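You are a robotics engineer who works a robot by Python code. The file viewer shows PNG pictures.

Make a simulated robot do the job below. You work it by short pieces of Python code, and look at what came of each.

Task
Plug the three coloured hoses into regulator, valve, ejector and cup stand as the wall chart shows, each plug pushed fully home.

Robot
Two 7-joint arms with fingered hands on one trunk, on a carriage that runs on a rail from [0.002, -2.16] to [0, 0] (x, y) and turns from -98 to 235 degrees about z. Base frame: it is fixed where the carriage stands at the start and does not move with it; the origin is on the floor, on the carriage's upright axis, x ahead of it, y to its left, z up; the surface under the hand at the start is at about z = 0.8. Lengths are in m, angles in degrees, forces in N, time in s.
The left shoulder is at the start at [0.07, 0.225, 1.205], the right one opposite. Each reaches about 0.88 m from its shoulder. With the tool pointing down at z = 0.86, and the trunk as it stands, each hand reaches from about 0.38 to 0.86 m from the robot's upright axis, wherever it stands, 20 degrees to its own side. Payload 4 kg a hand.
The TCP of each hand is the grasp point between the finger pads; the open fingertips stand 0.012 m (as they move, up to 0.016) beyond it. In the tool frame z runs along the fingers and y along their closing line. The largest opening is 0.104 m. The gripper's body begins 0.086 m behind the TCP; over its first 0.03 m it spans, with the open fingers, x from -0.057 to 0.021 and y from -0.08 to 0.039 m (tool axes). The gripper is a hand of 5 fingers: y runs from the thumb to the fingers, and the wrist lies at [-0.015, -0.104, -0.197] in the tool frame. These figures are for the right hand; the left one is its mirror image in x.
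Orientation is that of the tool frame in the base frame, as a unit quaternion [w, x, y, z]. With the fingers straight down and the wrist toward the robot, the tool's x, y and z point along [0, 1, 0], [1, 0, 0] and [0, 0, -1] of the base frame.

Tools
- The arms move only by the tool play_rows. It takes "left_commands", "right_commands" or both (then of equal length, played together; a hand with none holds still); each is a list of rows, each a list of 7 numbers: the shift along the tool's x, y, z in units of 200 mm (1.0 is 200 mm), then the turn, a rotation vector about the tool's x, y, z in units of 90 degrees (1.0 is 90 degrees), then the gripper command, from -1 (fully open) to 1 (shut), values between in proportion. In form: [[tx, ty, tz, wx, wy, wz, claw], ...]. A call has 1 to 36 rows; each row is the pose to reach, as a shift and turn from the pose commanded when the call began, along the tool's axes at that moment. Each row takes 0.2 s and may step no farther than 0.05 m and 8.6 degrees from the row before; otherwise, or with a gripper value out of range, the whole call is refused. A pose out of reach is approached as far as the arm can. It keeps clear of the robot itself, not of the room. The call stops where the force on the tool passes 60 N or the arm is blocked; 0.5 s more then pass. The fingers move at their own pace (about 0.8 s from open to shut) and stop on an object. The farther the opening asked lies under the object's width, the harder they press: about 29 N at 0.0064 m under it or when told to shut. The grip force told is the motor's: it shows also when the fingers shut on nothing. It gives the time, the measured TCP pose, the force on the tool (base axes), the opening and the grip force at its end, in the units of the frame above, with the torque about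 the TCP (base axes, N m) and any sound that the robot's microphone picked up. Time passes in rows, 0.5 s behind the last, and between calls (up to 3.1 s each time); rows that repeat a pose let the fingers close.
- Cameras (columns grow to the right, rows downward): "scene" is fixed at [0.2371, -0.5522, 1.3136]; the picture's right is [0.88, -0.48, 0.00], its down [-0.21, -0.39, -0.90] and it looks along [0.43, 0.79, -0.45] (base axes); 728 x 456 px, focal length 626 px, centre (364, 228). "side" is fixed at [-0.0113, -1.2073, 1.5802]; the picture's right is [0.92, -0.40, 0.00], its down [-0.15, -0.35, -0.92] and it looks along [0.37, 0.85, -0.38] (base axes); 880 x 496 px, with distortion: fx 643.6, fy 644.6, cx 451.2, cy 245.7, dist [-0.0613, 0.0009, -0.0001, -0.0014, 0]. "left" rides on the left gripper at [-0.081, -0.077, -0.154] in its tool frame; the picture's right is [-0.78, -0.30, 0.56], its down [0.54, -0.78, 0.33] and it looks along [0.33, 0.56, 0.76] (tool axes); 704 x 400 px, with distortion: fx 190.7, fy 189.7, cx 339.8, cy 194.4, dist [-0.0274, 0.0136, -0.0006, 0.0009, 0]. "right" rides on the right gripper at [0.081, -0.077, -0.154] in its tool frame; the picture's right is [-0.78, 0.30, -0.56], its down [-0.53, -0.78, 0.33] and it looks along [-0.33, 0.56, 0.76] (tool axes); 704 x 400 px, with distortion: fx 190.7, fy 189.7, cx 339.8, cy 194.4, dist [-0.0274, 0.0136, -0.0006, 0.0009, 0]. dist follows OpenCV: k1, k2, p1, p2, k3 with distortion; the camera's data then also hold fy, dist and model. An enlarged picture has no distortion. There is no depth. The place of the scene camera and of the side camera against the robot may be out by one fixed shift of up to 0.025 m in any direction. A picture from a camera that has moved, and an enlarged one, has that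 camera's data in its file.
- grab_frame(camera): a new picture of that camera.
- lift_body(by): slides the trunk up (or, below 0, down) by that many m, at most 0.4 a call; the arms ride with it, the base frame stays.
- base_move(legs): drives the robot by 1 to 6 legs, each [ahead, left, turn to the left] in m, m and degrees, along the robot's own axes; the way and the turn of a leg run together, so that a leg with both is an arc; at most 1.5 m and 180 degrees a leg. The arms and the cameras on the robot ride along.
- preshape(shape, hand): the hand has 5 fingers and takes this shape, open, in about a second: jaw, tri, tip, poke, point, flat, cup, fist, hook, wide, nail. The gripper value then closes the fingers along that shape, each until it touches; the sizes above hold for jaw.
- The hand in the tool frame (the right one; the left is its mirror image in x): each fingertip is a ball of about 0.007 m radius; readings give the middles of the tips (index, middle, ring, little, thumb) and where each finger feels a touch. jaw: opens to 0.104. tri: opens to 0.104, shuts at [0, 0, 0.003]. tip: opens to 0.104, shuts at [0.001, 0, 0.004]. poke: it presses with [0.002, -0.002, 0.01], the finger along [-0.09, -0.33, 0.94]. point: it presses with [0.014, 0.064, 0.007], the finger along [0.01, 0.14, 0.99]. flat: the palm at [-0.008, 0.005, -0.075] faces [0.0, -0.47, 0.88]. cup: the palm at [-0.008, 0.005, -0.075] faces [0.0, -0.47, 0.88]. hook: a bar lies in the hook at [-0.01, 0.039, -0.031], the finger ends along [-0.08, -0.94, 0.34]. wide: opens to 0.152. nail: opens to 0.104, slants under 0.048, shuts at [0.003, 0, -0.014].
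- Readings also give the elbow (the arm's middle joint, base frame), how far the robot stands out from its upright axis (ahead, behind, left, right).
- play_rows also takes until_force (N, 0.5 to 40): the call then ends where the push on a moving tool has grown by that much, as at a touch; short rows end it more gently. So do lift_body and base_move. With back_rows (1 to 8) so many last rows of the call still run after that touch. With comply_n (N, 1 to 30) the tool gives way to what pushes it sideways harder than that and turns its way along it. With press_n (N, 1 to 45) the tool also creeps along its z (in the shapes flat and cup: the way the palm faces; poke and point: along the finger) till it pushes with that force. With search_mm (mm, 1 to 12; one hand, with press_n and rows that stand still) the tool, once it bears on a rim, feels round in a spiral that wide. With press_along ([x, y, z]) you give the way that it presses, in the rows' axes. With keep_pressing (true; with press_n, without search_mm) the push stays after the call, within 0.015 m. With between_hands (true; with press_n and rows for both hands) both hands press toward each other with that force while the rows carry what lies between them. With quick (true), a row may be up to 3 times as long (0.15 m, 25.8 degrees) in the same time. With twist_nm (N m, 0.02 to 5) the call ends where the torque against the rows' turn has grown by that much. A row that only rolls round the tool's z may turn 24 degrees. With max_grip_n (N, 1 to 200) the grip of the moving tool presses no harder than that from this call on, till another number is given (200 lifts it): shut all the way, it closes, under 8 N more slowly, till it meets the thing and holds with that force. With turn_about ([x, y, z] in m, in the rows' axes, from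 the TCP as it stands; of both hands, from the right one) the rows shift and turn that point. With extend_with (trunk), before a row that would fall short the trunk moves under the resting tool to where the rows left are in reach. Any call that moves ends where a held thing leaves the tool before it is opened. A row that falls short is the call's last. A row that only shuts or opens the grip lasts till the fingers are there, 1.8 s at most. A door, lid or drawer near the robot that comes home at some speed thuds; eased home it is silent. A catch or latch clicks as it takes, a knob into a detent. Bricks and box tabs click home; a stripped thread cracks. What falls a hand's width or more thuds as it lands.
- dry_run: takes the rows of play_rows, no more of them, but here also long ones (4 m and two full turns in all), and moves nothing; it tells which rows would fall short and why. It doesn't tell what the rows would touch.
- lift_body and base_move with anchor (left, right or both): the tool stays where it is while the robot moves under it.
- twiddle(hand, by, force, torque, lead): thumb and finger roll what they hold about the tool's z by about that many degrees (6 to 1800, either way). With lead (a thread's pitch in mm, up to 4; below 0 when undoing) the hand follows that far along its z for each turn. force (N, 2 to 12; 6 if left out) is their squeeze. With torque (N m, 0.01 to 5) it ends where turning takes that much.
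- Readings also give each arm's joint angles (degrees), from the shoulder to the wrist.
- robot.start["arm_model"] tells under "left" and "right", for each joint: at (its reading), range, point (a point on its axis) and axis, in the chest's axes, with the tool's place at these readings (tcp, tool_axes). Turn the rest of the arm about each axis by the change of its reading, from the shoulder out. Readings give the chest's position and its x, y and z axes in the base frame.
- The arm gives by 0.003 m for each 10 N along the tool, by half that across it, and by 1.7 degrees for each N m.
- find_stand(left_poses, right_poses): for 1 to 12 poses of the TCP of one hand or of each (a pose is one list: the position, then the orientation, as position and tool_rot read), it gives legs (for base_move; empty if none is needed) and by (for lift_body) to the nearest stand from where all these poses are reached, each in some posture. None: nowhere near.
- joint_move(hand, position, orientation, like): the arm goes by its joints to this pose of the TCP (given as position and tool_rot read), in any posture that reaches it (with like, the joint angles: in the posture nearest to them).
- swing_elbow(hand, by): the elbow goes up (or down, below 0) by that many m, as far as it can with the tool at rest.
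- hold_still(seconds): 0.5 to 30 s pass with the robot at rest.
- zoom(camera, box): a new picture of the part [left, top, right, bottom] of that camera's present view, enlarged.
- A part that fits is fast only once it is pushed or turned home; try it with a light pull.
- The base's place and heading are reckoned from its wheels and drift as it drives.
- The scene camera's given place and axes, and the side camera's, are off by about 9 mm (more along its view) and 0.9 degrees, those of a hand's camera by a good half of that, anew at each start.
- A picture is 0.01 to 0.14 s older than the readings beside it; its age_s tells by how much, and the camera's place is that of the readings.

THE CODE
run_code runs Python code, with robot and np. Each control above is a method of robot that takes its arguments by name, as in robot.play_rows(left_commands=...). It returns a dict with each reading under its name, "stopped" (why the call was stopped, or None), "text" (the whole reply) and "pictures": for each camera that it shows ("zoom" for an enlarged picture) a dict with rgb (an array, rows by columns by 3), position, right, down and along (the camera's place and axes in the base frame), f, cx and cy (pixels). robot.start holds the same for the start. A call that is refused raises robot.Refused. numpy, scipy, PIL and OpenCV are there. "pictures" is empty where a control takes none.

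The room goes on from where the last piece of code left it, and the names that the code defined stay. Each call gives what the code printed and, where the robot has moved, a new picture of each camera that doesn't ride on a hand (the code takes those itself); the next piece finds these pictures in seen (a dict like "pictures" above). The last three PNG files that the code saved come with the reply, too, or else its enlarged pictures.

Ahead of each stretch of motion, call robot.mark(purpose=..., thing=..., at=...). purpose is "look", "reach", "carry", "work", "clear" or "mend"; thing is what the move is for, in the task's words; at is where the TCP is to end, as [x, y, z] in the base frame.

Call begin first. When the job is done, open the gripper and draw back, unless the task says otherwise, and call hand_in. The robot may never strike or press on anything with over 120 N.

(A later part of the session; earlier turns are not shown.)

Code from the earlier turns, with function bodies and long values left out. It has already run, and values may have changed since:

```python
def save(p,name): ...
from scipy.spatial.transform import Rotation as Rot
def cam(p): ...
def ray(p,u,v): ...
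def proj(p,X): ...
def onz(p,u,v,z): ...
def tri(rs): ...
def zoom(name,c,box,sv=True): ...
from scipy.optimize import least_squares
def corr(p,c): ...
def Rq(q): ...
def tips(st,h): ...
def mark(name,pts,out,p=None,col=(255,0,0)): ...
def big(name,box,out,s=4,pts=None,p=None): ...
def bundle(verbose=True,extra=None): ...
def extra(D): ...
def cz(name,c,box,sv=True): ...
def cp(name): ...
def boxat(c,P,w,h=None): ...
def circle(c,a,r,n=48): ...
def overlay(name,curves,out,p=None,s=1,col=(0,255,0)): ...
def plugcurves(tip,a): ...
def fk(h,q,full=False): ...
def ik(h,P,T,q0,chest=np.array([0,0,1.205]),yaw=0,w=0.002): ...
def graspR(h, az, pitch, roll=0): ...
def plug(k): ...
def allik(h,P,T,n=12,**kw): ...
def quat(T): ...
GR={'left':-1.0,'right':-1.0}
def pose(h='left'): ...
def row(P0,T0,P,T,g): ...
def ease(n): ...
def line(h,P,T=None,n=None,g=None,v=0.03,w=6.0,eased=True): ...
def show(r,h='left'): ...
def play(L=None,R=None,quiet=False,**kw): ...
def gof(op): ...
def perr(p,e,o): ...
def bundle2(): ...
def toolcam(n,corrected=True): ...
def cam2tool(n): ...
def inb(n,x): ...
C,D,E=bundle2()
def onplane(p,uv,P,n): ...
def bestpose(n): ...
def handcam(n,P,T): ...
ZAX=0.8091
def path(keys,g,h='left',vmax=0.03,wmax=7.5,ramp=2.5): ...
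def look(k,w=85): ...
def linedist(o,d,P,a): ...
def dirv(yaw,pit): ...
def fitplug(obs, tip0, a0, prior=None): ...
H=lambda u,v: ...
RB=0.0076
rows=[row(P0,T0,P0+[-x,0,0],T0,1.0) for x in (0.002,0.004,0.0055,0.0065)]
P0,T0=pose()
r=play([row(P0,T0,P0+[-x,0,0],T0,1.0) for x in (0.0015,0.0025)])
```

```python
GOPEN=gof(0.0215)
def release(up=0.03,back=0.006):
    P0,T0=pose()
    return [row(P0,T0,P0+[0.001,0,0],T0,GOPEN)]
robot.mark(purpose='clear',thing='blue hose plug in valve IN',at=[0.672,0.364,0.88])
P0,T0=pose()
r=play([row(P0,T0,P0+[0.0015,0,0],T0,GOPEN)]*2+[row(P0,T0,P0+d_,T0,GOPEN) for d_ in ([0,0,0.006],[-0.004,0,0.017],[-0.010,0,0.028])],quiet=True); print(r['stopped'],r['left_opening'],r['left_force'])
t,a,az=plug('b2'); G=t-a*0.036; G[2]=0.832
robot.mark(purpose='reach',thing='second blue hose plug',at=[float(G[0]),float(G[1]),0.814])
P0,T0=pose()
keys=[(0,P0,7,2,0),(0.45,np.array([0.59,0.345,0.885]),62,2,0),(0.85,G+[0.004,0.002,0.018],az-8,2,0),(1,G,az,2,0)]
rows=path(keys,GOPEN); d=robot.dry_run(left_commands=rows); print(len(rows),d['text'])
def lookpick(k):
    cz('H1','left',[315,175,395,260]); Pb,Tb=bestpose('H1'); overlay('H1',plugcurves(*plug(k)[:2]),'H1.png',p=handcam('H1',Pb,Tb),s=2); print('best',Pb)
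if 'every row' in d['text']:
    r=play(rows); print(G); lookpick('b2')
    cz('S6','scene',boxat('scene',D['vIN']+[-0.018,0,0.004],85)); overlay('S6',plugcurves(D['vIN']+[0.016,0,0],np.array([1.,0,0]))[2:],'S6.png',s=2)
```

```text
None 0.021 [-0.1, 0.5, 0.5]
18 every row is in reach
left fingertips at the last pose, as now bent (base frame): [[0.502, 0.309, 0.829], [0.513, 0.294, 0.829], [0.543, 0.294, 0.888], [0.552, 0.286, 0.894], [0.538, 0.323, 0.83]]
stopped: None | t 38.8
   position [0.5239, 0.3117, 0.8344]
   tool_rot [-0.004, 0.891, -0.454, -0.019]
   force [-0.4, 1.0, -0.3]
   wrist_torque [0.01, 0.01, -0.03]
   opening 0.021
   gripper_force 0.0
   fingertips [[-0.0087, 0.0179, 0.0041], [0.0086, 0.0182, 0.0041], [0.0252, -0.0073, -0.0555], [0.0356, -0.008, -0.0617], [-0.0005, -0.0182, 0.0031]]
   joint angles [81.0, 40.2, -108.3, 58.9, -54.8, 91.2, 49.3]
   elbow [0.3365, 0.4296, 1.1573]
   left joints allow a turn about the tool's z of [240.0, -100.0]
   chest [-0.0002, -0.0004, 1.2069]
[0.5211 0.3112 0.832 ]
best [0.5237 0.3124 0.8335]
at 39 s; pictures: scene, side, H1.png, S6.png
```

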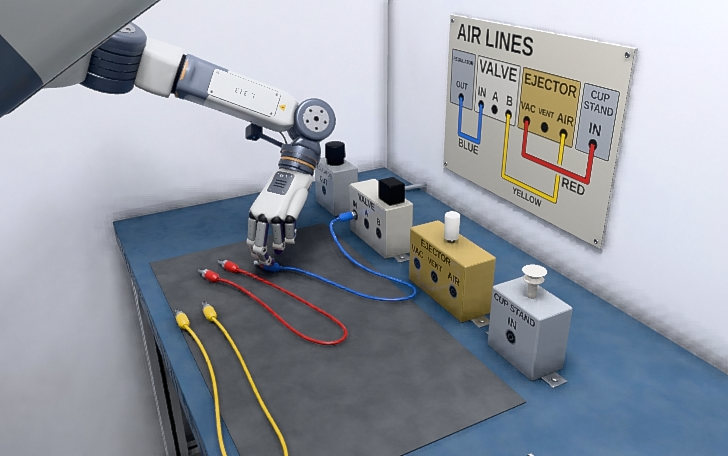

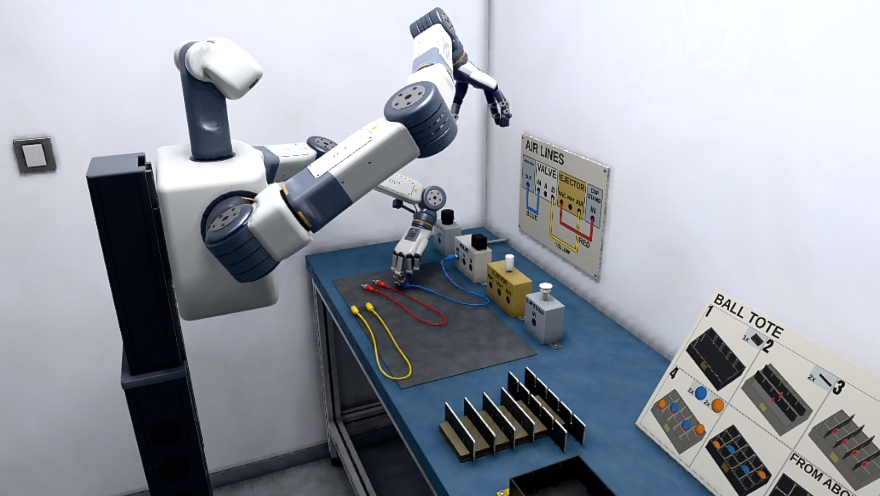

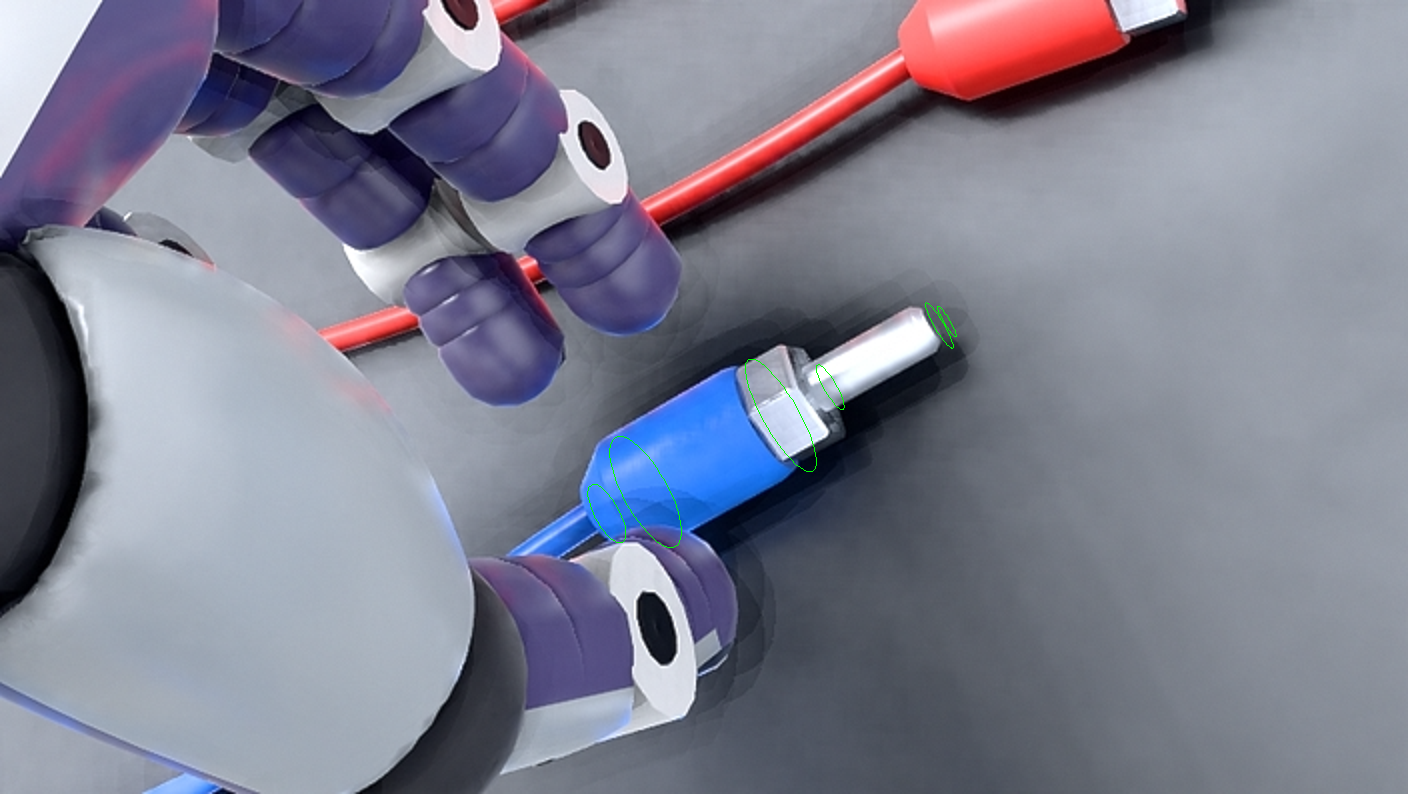

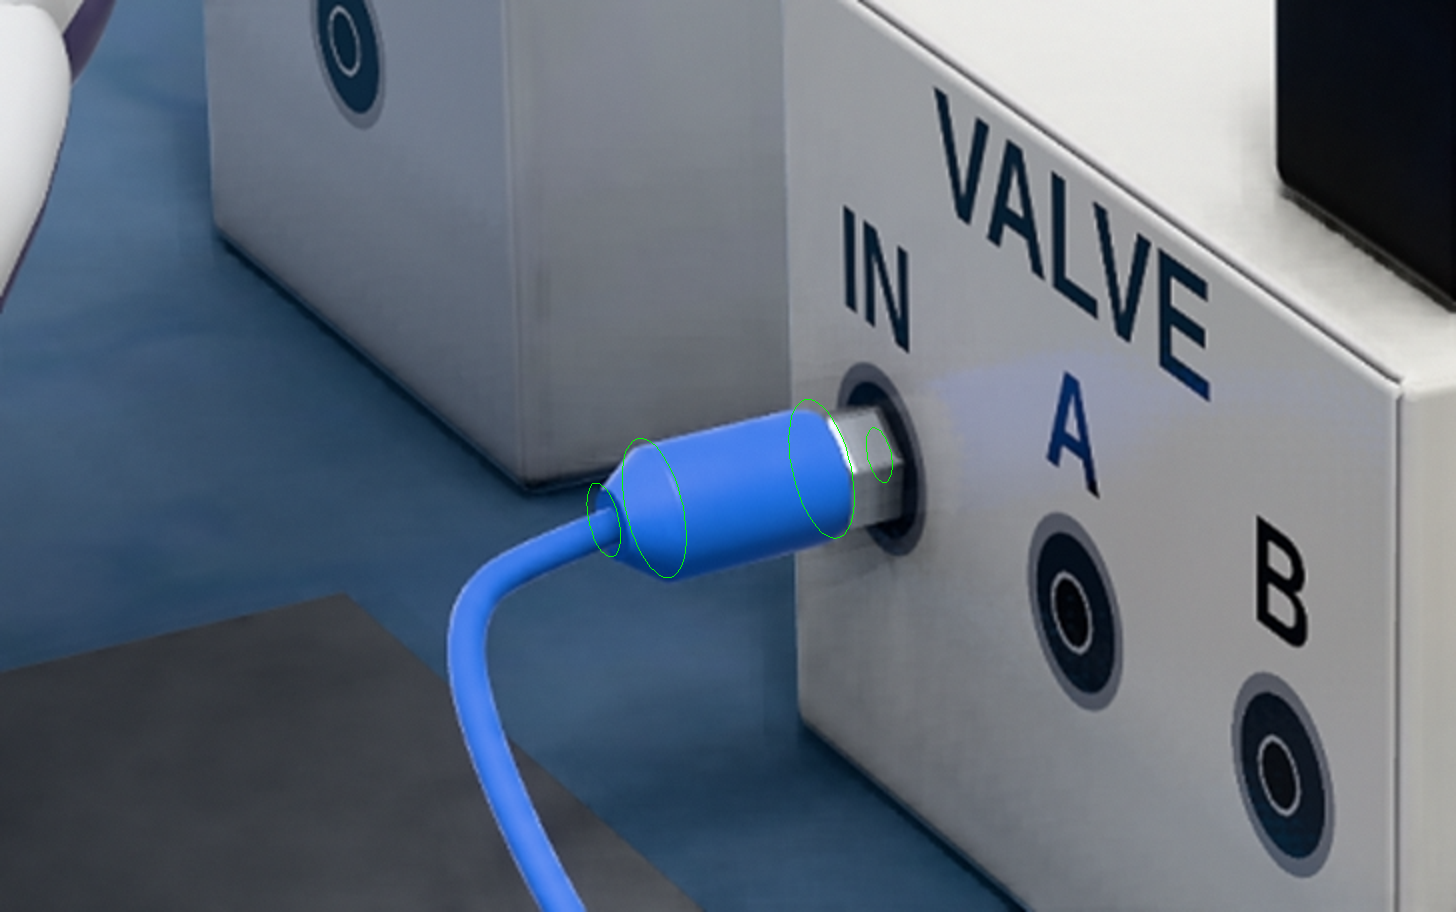

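```python
def pickdown(tuv,ruv,s=0.036,shift=0.0,pitch=2,roll=0):
    Pb,Tb=bestpose('H1'); hc=handcam('H1',Pb,Tb)
    tp=onz(hc,*H(*tuv),ZAX); rp=onz(hc,*H(*ruv),ZAX); a=(tp-rp); L=np.linalg.norm(a); a/=L; az=np.degrees(np.arctan2(a[1],a[0]))
    left_=np.array([-a[1],a[0],0]); G=tp-a*s-left_*shift; print('len',L,'tip',tp,'az',az,'delta',G-Pb)
    P0,T0=pose(); Tg=graspR('left',az,pitch,roll)@Tb.T@T0
    Pg=P0+(G-Pb); Pg[2]=P0[2]+(0.817-Pb[2]); g=GR['left']
    Pm=Pg.copy(); Pm[2]=P0[2]-0.003
    rows=[row(P0,T0,Pm,Tg,g),row(P0,T0,(Pm+Pg)/2,Tg,g),row(P0,T0,Pg,Tg,g)]
    for i in range(1,9): rows.append(row(P0,T0,Pg-[0,0,0.001*i],Tg,g))
    r=play(rows,until_force=4.0)
    return tp,a,az,r
def close():
    g=GR['left']; return play([[0,0,0,0,0,0,g]]+[[0,0,0,0,0,0,1.0]]*3,press_n=5,max_grip_n=10)
def lift(z=(0.005,0.013,0.022,0.03)):
    P0,T0=pose(); r=play([row(P0,T0,P0+[0,0,zz],T0,1.0) for zz in z])
    cz('H2','left',[315,175,395,260]); overlay('H2',[],'H2.png',s=2); return r
tp,a,az,r=pickdown((930,327),(595,517),shift=0.0005)
tch=r.get('left_touch') or []
if r['left_position'][2]<0.8155 and all(t is None or t[2]>0.0105 for t in tch):
    r=close()
    robot.mark(purpose='carry',thing='second blue plug to regulator OUT',at=[0.656,0.5,0.847])
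    r=lift()
else:
    cz('H1','left',[315,175,395,260]); overlay('H1',[],'H1.png',s=2)
```

```text
len 0.04854316553968359 tip [0.5009 0.3386 0.8091] az 126.19569570338506 delta [-0.0011 -0.0026 -0.0244]
stopped: stopped in row 9 (left hand): the force on the tool changed by as much as was asked; the commanded pose now lies on the row's line, as far along as the tool got | t 41.2
   position [0.5202, 0.3097, 0.8146]
   tool_rot [-0.009, 0.891, -0.453, -0.014]
   force [0.8, 0.5, 1.0]
   wrist_torque [-0.03, 0.01, -0.04]
   opening 0.0211
   gripper_force 0.2
   fingertips [[-0.0087, 0.0179, 0.0041], [0.0086, 0.0182, 0.0041], [0.0252, -0.0073, -0.0555], [0.0356, -0.008, -0.0617], [-0.0005, -0.0182, 0.0031]]
   joint angles [79.1, 39.7, -108.3, 58.5, -55.6, 89.0, 48.6]
   elbow [0.3341, 0.4264, 1.1498]
   left_touch [None, [0.0125, 0.016, 0.0115], None, None, None]
   left joints allow a turn about the tool's z of [240.0, -90.0]
   stopped in row 9 (left hand) the force on the tool changed by as much as was asked; the commanded pose now lies on the row's line, as far along as the tool got
   chest [-0.0005, -0.0006, 1.2069]
stopped: None | t 42.8
   position [0.5226, 0.3107, 0.8142]
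   tool_rot [-0.011, 0.892, -0.452, -0.015]
   force [0.6, 0.1, 2.9]
   wrist_torque [0.04, -0.01, 0.0]
   opening 0.0077
   gripper_force 10.3
   fingertips [[-0.0089, 0.0113, 0.0038], [0.0091, 0.012, 0.0043], [0.0255, -0.0073, -0.0595], [0.0363, -0.0082, -0.0657], [0.0007, -0.0127, 0.0029]]
   joint angles [79.1, 39.6, -108.2, 58.3, -55.6, 89.0, 48.6]
   elbow [0.3341, 0.4264, 1.1498]
   left_mean force [-0.57, -0.09, 4.48]
   left_touch [[-0.0073, 0.0071, 0.0058], [0.0073, 0.0068, 0.0043], None, None, [-0.0013, -0.01, 0.0049]]
   right_mean force [0.08, 0.07, -0.2]
   left joints allow a turn about the tool's z of [240.0, -90.0]
   chest [-0.0007, -0.0007, 1.2069]
stopped: None | t 44.1
   position [0.521, 0.3101, 0.8407]
   tool_rot [-0.01, 0.891, -0.453, -0.015]
   force [1.0, -0.1, -0.4]
   wrist_torque [0.05, 0.02, 0.02]
   opening 0.0067
   gripper_force 7.1
   fingertips [[-0.0099, 0.0104, 0.0049], [0.0081, 0.012, 0.0038], [0.0257, -0.0039, -0.0658], [0.0376, -0.0055, -0.0705], [0.0007, -0.0127, 0.0029]]
   joint angles [81.8, 41.5, -107.7, 61.7, -55.5, 90.7, 50.9]
   elbow [0.3347, 0.4362, 1.1639]
   left_touch [[-0.0091, 0.006, 0.0053], [0.005, 0.0075, 0.0041], None, None, [-0.0009, -0.008, 0.0047]]
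   left joints allow a turn about the tool's z of [240.0, -100.0]
   chest [-0.0004, -0.0005, 1.2069]
at 44 s; pictures: scene, side, H2.png
```

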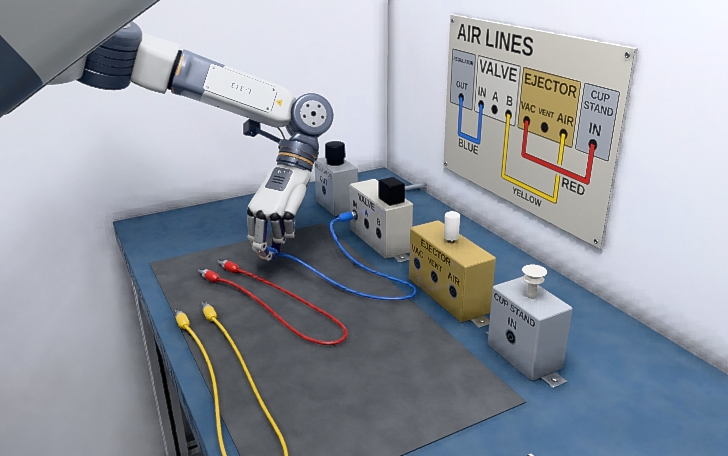

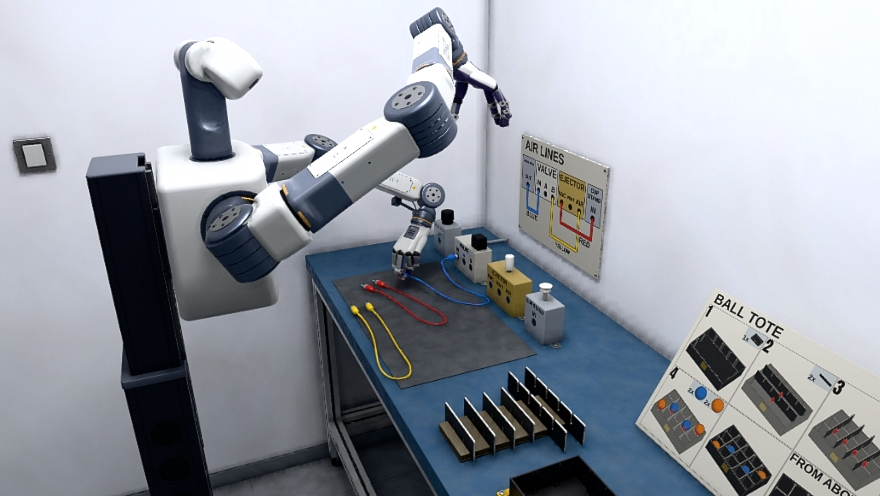

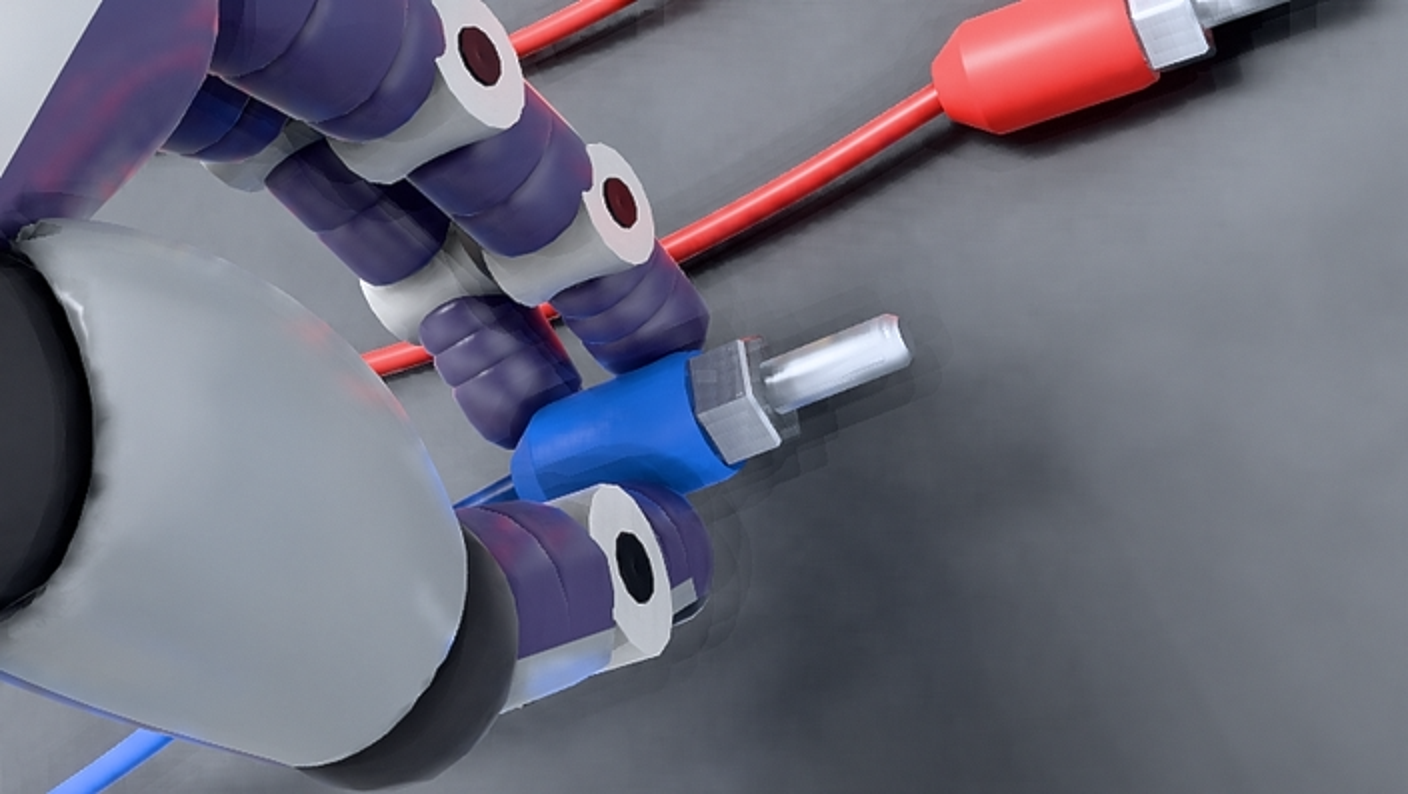

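```python
P0,T0=pose(); Ti=graspR('left',8,2,0)
Ppre=D['OUT']+[-0.013,0,0.0003]-Ti@np.array([-0.0365,-0.0052,0.0072])
keys=[(0,P0,az,2,0),(0.5,np.array([0.565,0.44,0.868]),66,2,0),(0.85,np.array([0.632,0.497,0.854]),18,2,0),(1,Ppre,8,2,0)]
rows=path(keys,1.0); print(len(rows)); d=robot.dry_run(left_commands=rows); print(d['text'])
def edgeof(k,w=0.05): return np.array([[D[k][0],D[k][1]-w,0.8925],[D[k][0],D[k][1]+w,0.8925]])
def look2(k):
    cz('H1','left',[325,170,405,255]); cz('S6','scene',boxat('scene',D[k]+[-0.018,0,0.004],85)); Pb,Tb=bestpose('H1'); print('best',Pb)
    overlay('H1',[edgeof(k)],'H1.png',p=handcam('H1',Pb,Tb),s=2); overlay('S6',[circle(D[k],[1,0,0],0.0105)],'S6.png',s=2)
if 'every row' in d['text']:
    r=play(rows); print(Ppre); look2('OUT')
    cz('H3','left',[290,100,490,300]); overlay('H3',[edgeof('OUT',0.035)],'H3.png',p=handcam('H3',*bestpose('H3')),s=2)
```

```text
18
every row is in reach
left fingertips at the last pose, as now bent (base frame): [[0.664, 0.513, 0.845], [0.646, 0.512, 0.845], [0.629, 0.493, 0.914], [0.617, 0.489, 0.918], [0.658, 0.488, 0.846]]
stopped: None | t 48.2
   position [0.6552, 0.501, 0.8476]
   tool_rot [0.02, -0.069, 0.997, 0.0]
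   force [-0.9, -0.2, -0.6]
   wrist_torque [0.02, 0.04, 0.03]
   opening 0.0086
   gripper_force 7.6
   fingertips [[-0.0088, 0.0111, 0.0042], [0.0089, 0.0119, 0.004], [0.0257, -0.0039, -0.0658], [0.0376, -0.0055, -0.0705], [-0.0011, -0.0131, 0.003]]
   joint angles [86.3, 35.2, -122.1, 45.6, -104.2, 75.5, -62.1]
   elbow [0.3566, 0.4061, 1.177]
   left_touch [[-0.0093, 0.0071, 0.0044], [0.0075, 0.0073, 0.0041], None, None, [-0.001, -0.0074, 0.0041]]
   left joints allow a turn about the tool's z of [80.0, -20.0]
   chest [-0.0001, -0.0005, 1.2069]
[0.6553 0.5005 0.847 ]
best [0.6553 0.5023 0.8474]
at 48 s; pictures: scene, side, H1.png, S6.png, H3.png
```

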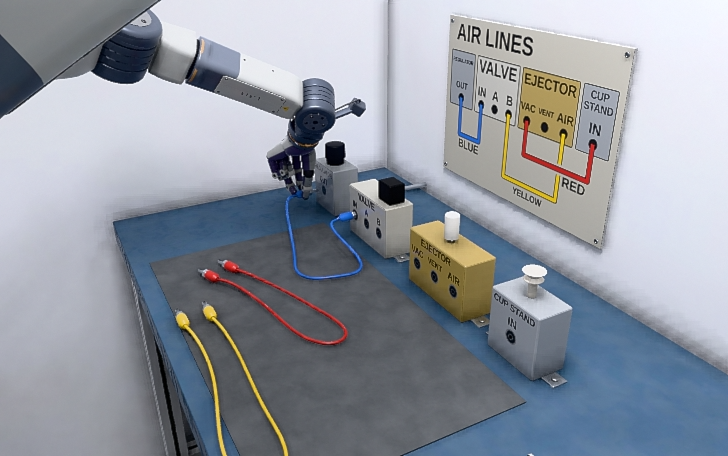

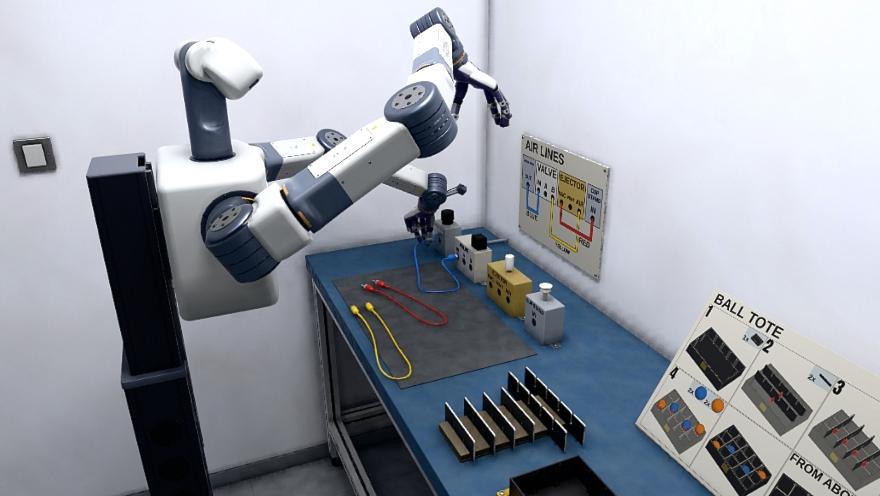

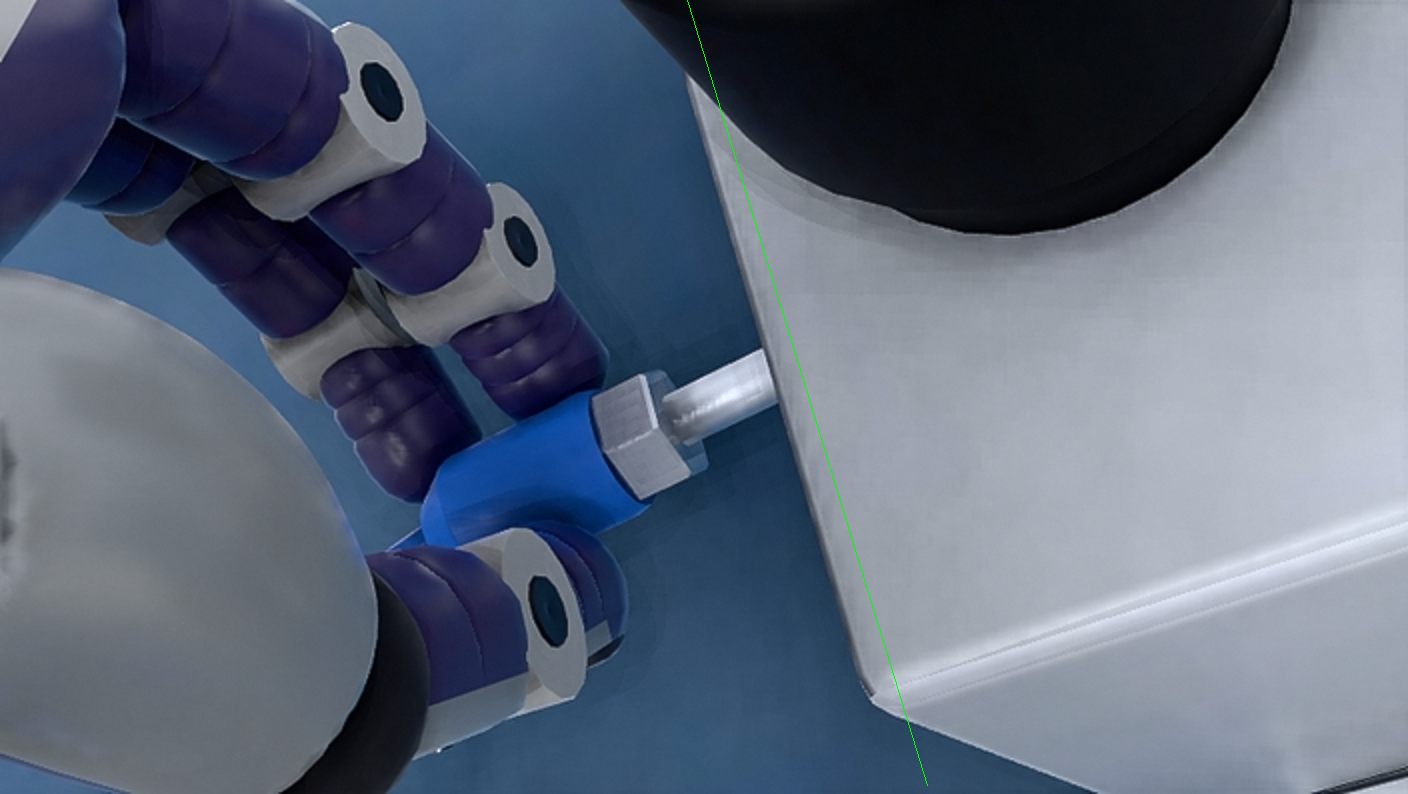

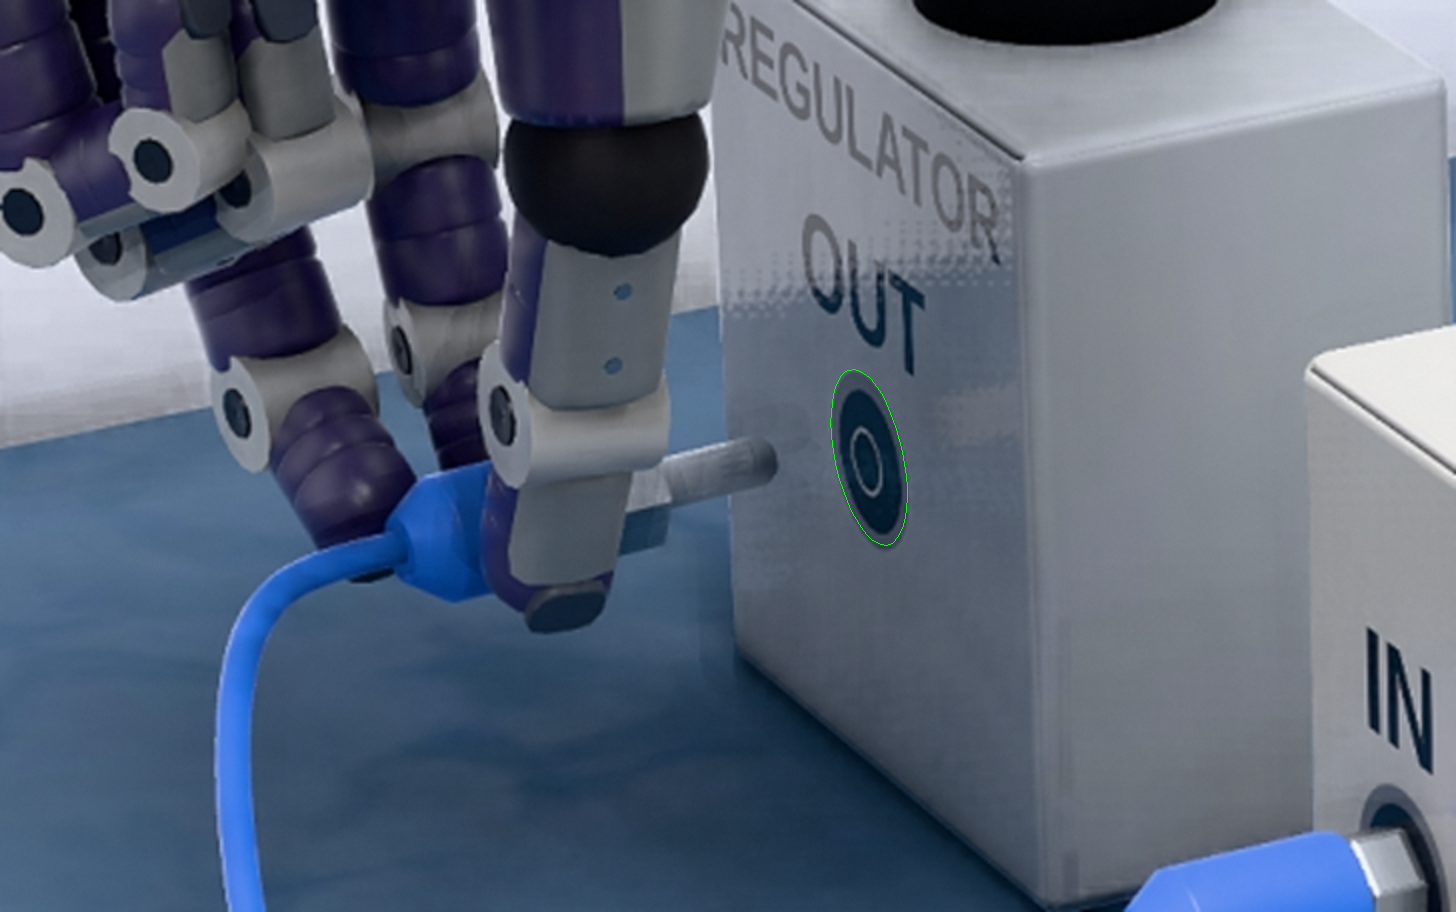

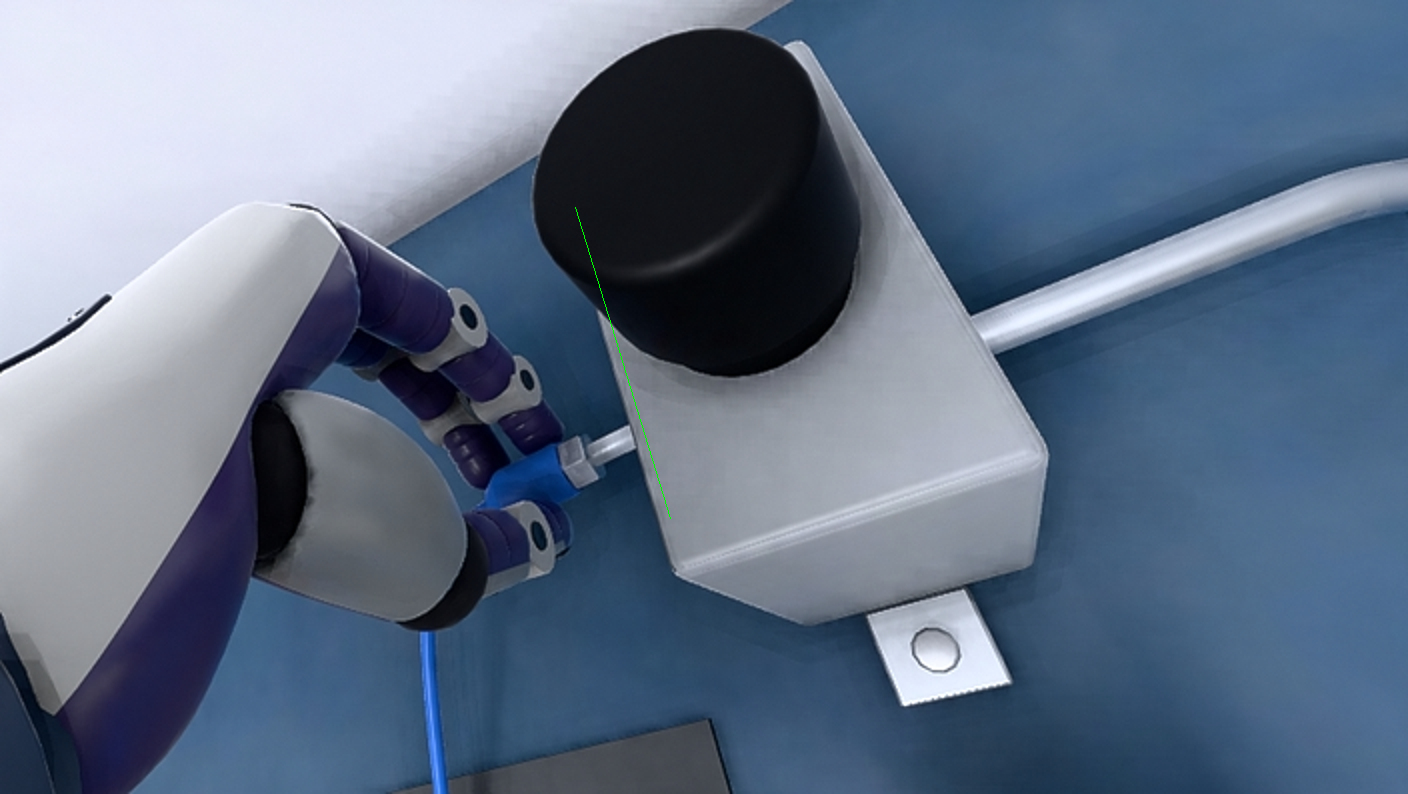

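```python
def fitall(k,hobs,sobs,portuv,ties=(),known=(),show_=True):
    Pb,Tb=bestpose('H1'); sc=cp('S6'); xf=D[k][0]
    port=onplane(sc,H(*portuv),D[k],np.array([1.,0,0]))
    tie=[(n,huv,onplane(sc,H(*suv),D[k]+[dx,0,0],np.array([1.,0,0]))) for n,huv,suv,dx in ties]
    def res(x):
        t=x[:3]; a=dirv(x[3],x[4]); off=x[5:8]; r=list(off/0.0012)
        hc=lambda n:handcam(n,Pb+off,Tb)
        h1=hc('H1')
        for c,ob in ((h1,hobs),(sc,sobs)):
            for uv,kd,val in ob:
                o,d=ray(c,*H(*uv))
                if kd=='e': r.append((abs(linedist(o,d,t,a))-val)/0.00025)
                else: r+=list(np.cross(t-a*val-o,d)/0.0004)
        for n,huv,X in tie:
            o,d=ray(hc(n),*H(*huv)); r+=list(np.cross(X-o,d)/0.0005)
        for n,huv,X in known:
            o,d=ray(hc(n),*H(*huv)); r+=list(np.cross(X-o,d)/0.001)
        r.append((Tb.T@(t-a*0.036-Pb-off))[2]/0.001-0.0052/0.001)
        return r
    s=least_squares(res,np.r_[Pb+Tb@[-0.037,-0.005,0.006],0,0,0,0,0],x_scale=0.01); x=s.x
    t=x[:3]; a=dirv(x[3],x[4]); print('resid',np.round(s.fun,1)); print('ties',[X for _,_,X in tie])
    print('tip',t,'yaw',np.degrees(x[3]),'pitch',np.degrees(x[4]),'off',x[5:8],'port',port,'need',port-t,'tool',Tb.T@(t-Pb-x[5:8]))
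    if show_:
        overlay('H1',plugcurves(t,a)+[edgeof(k)],'H1.png',p=handcam('H1',Pb+x[5:8],Tb),s=2); overlay('S6',plugcurves(t,a),'S6.png',s=2)
    return t,a,port
PL=[(0,0.002),(0.001,0.003),(0.016,0.003),(0.023,RB),(0.043,RB),(0.048,0.004)]
MFL=np.array([0.6746,0.4396,0.801])
hobs=[((683,418),'c',0.016),((755,351),'e',.003),((775,405),'e',.003),((675,392),'e',.003),((700,440),'e',.003),((580,393),'e',RB),((460,452),'e',RB),((635,515),'e',RB)]
sobs=[((770,460),'c',0),((690,451),'e',.003),((690,502),'e',.003),((745,437),'e',.003),((750,489),'e',.003),((399,548),'c',0.048),((455,469),'e',RB),((470,599),'e',RB)]
tp,a,port=fitall('OUT',hobs,sobs,(868,462),ties=[('H1',(872,695),(1026,160),0.0005)],known=[('H3',(711,720),MFL)])
```

```text
resid [ 1.3 -0.9 -0.1 -0.1 -0.3 -0.1  0.1  0.1 -0.5 -0.2 -0.9 -0.4 -1.3 -0.7  0.2 -0.1 -0.1 -0.9  0.1  0.   0.3  0.   0.4 -0.7 -0.4  1.2  1.2 -0.1 -0.7 -0.2  0.2
  0.2]
ties [array([0.7059, 0.4552, 0.8929])]
tip [0.6939 0.5032 0.8422] yaw 3.3755071557738527 pitch 0.4982214058032234 off [ 0.0015 -0.0011 -0.0002] port [0.7054 0.5008 0.8401] need [ 0.0115 -0.0025 -0.002 ] tool [-0.0368 -0.003   0.0065]
at 48 s; pictures: H1.png, S6.png
```

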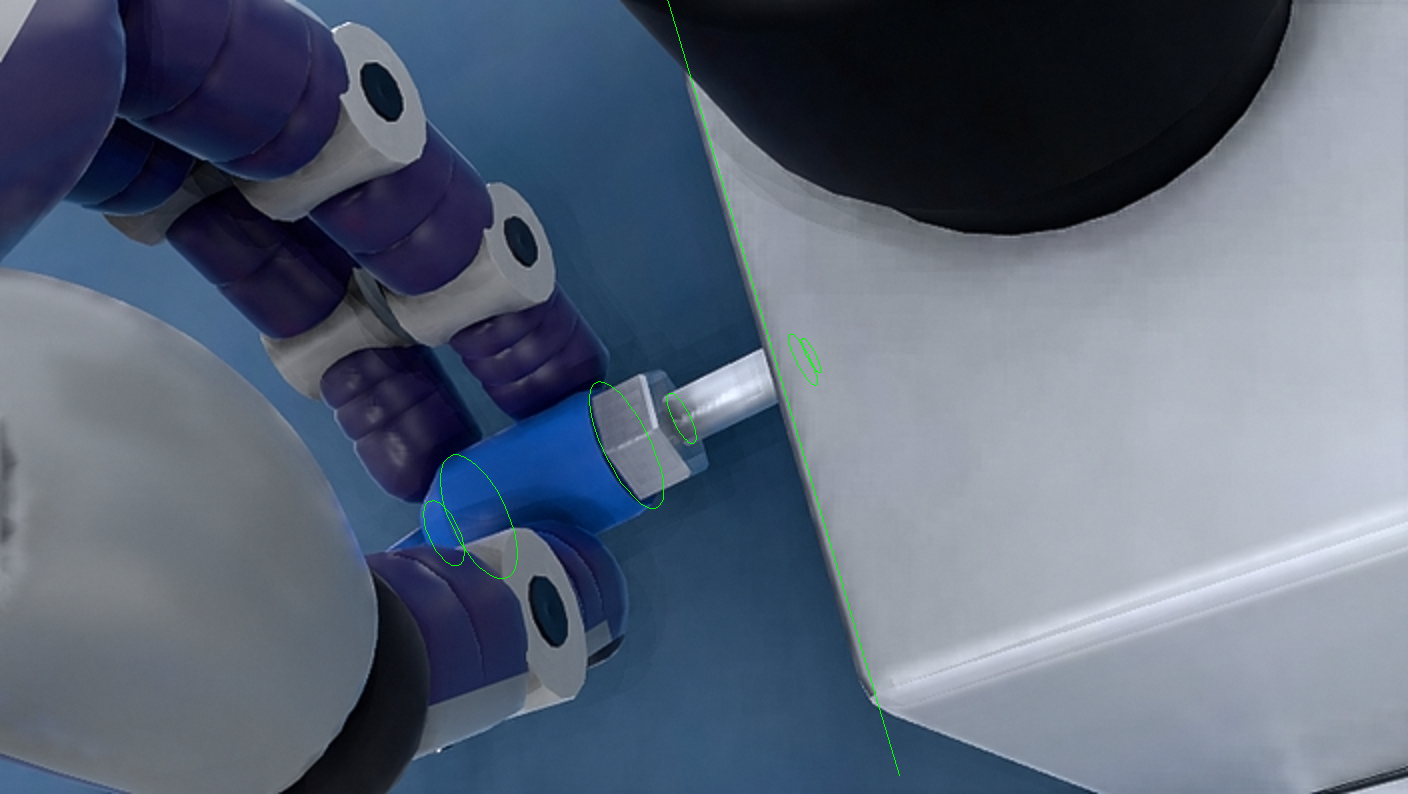

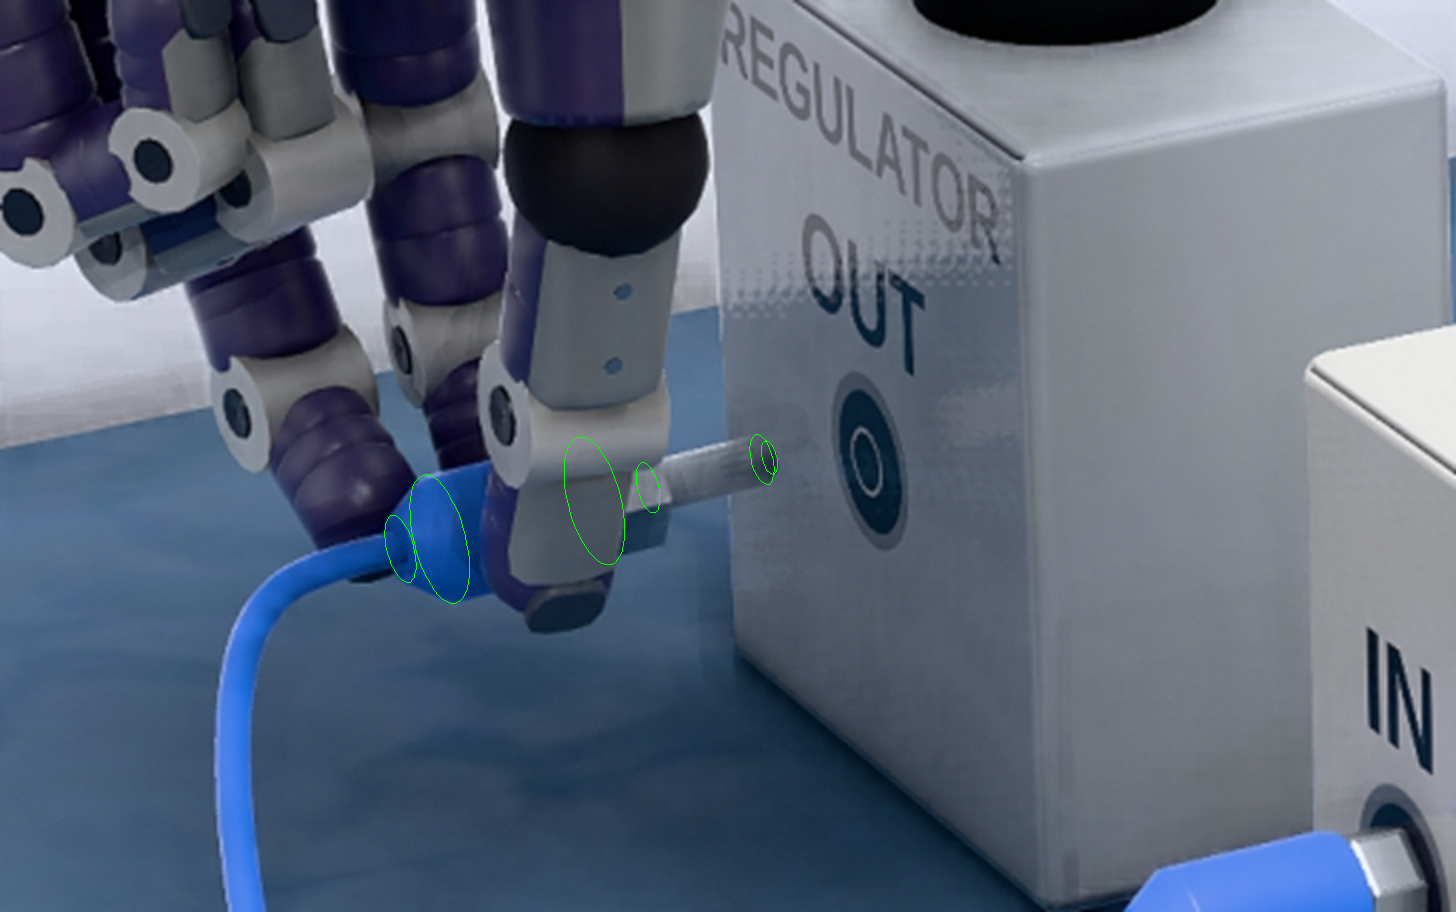

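```python
def approach(k,tp,a,port,gap=0.003):
    P0,T0=pose(); Pb,Tb=bestpose('H1')
    rv=np.cross(a,[1,0,0]); rv=rv/np.linalg.norm(rv)*np.arccos(a[0])
    dl=port-[gap,0,0]-tp; rel=tp-Pb; rows=[]
    for fx,f in ((0.3,0.5),(0.7,0.9),(1,1)):
        Rr=Rot.from_rotvec(rv*f).as_matrix()
        rows.append(row(P0,T0,P0+dl*np.array([fx,f,f])+rel-Rr@rel,Rr@T0,1.0))
    r=play(rows); look(k); t2=port-[gap,0,0]
    overlay('S6',plugcurves(t2,np.array([1.,0,0]))[:2]+plugcurves(t2,np.array([1.,0,0]))[-1:],'S6.png',s=2)
    print('expected tip px',proj(cp('S6'),t2)*2,'px per mm x,y,z',[(proj(cp('S6'),t2+np.eye(3)[i]*0.001)-proj(cp('S6'),t2))[0]*2 for i in range(3)])
    overlay('H1',[edgeof(k)],'H1.png',p=handcam('H1',*bestpose('H1')),s=2)
robot.mark(purpose='work',thing='blue hose plug into regulator OUT',at=[0.684,0.5,0.846])
approach('OUT',tp,a,port)
```

```text
stopped: None | t 49.3
   position [0.6658, 0.5, 0.8474]
   tool_rot [0.015, -0.04, 0.999, 0.002]
   force [-0.1, 0.7, 0.2]
   wrist_torque [0.0, -0.01, -0.04]
   opening 0.0085
   gripper_force 6.6
   fingertips [[-0.0088, 0.0111, 0.0042], [0.0089, 0.0119, 0.004], [0.0257, -0.0039, -0.0658], [0.0376, -0.0055, -0.0705], [-0.0011, -0.0131, 0.003]]
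   joint angles [85.7, 34.0, -122.0, 43.5, -104.6, 73.9, -65.6]
   elbow [0.3598, 0.4014, 1.1715]
   left_touch [[-0.0092, 0.0065, 0.0041], [0.0073, 0.0068, 0.0034], None, None, [-0.0009, -0.0084, 0.0039]]
   left joints allow a turn about the tool's z of [80.0, -10.0]
   chest [-0.0003, -0.0005, 1.2069]
campose [0.6667 0.5002 0.846 ]
expected tip px [[844.8117 466.9053]] px per mm x,y,z [array([ 7.7346, -1.6362]), array([-3.6001, -2.8304]), array([-0.3487, -7.8897])]
at 49 s; pictures: scene, side, S6.png, H1.png
```

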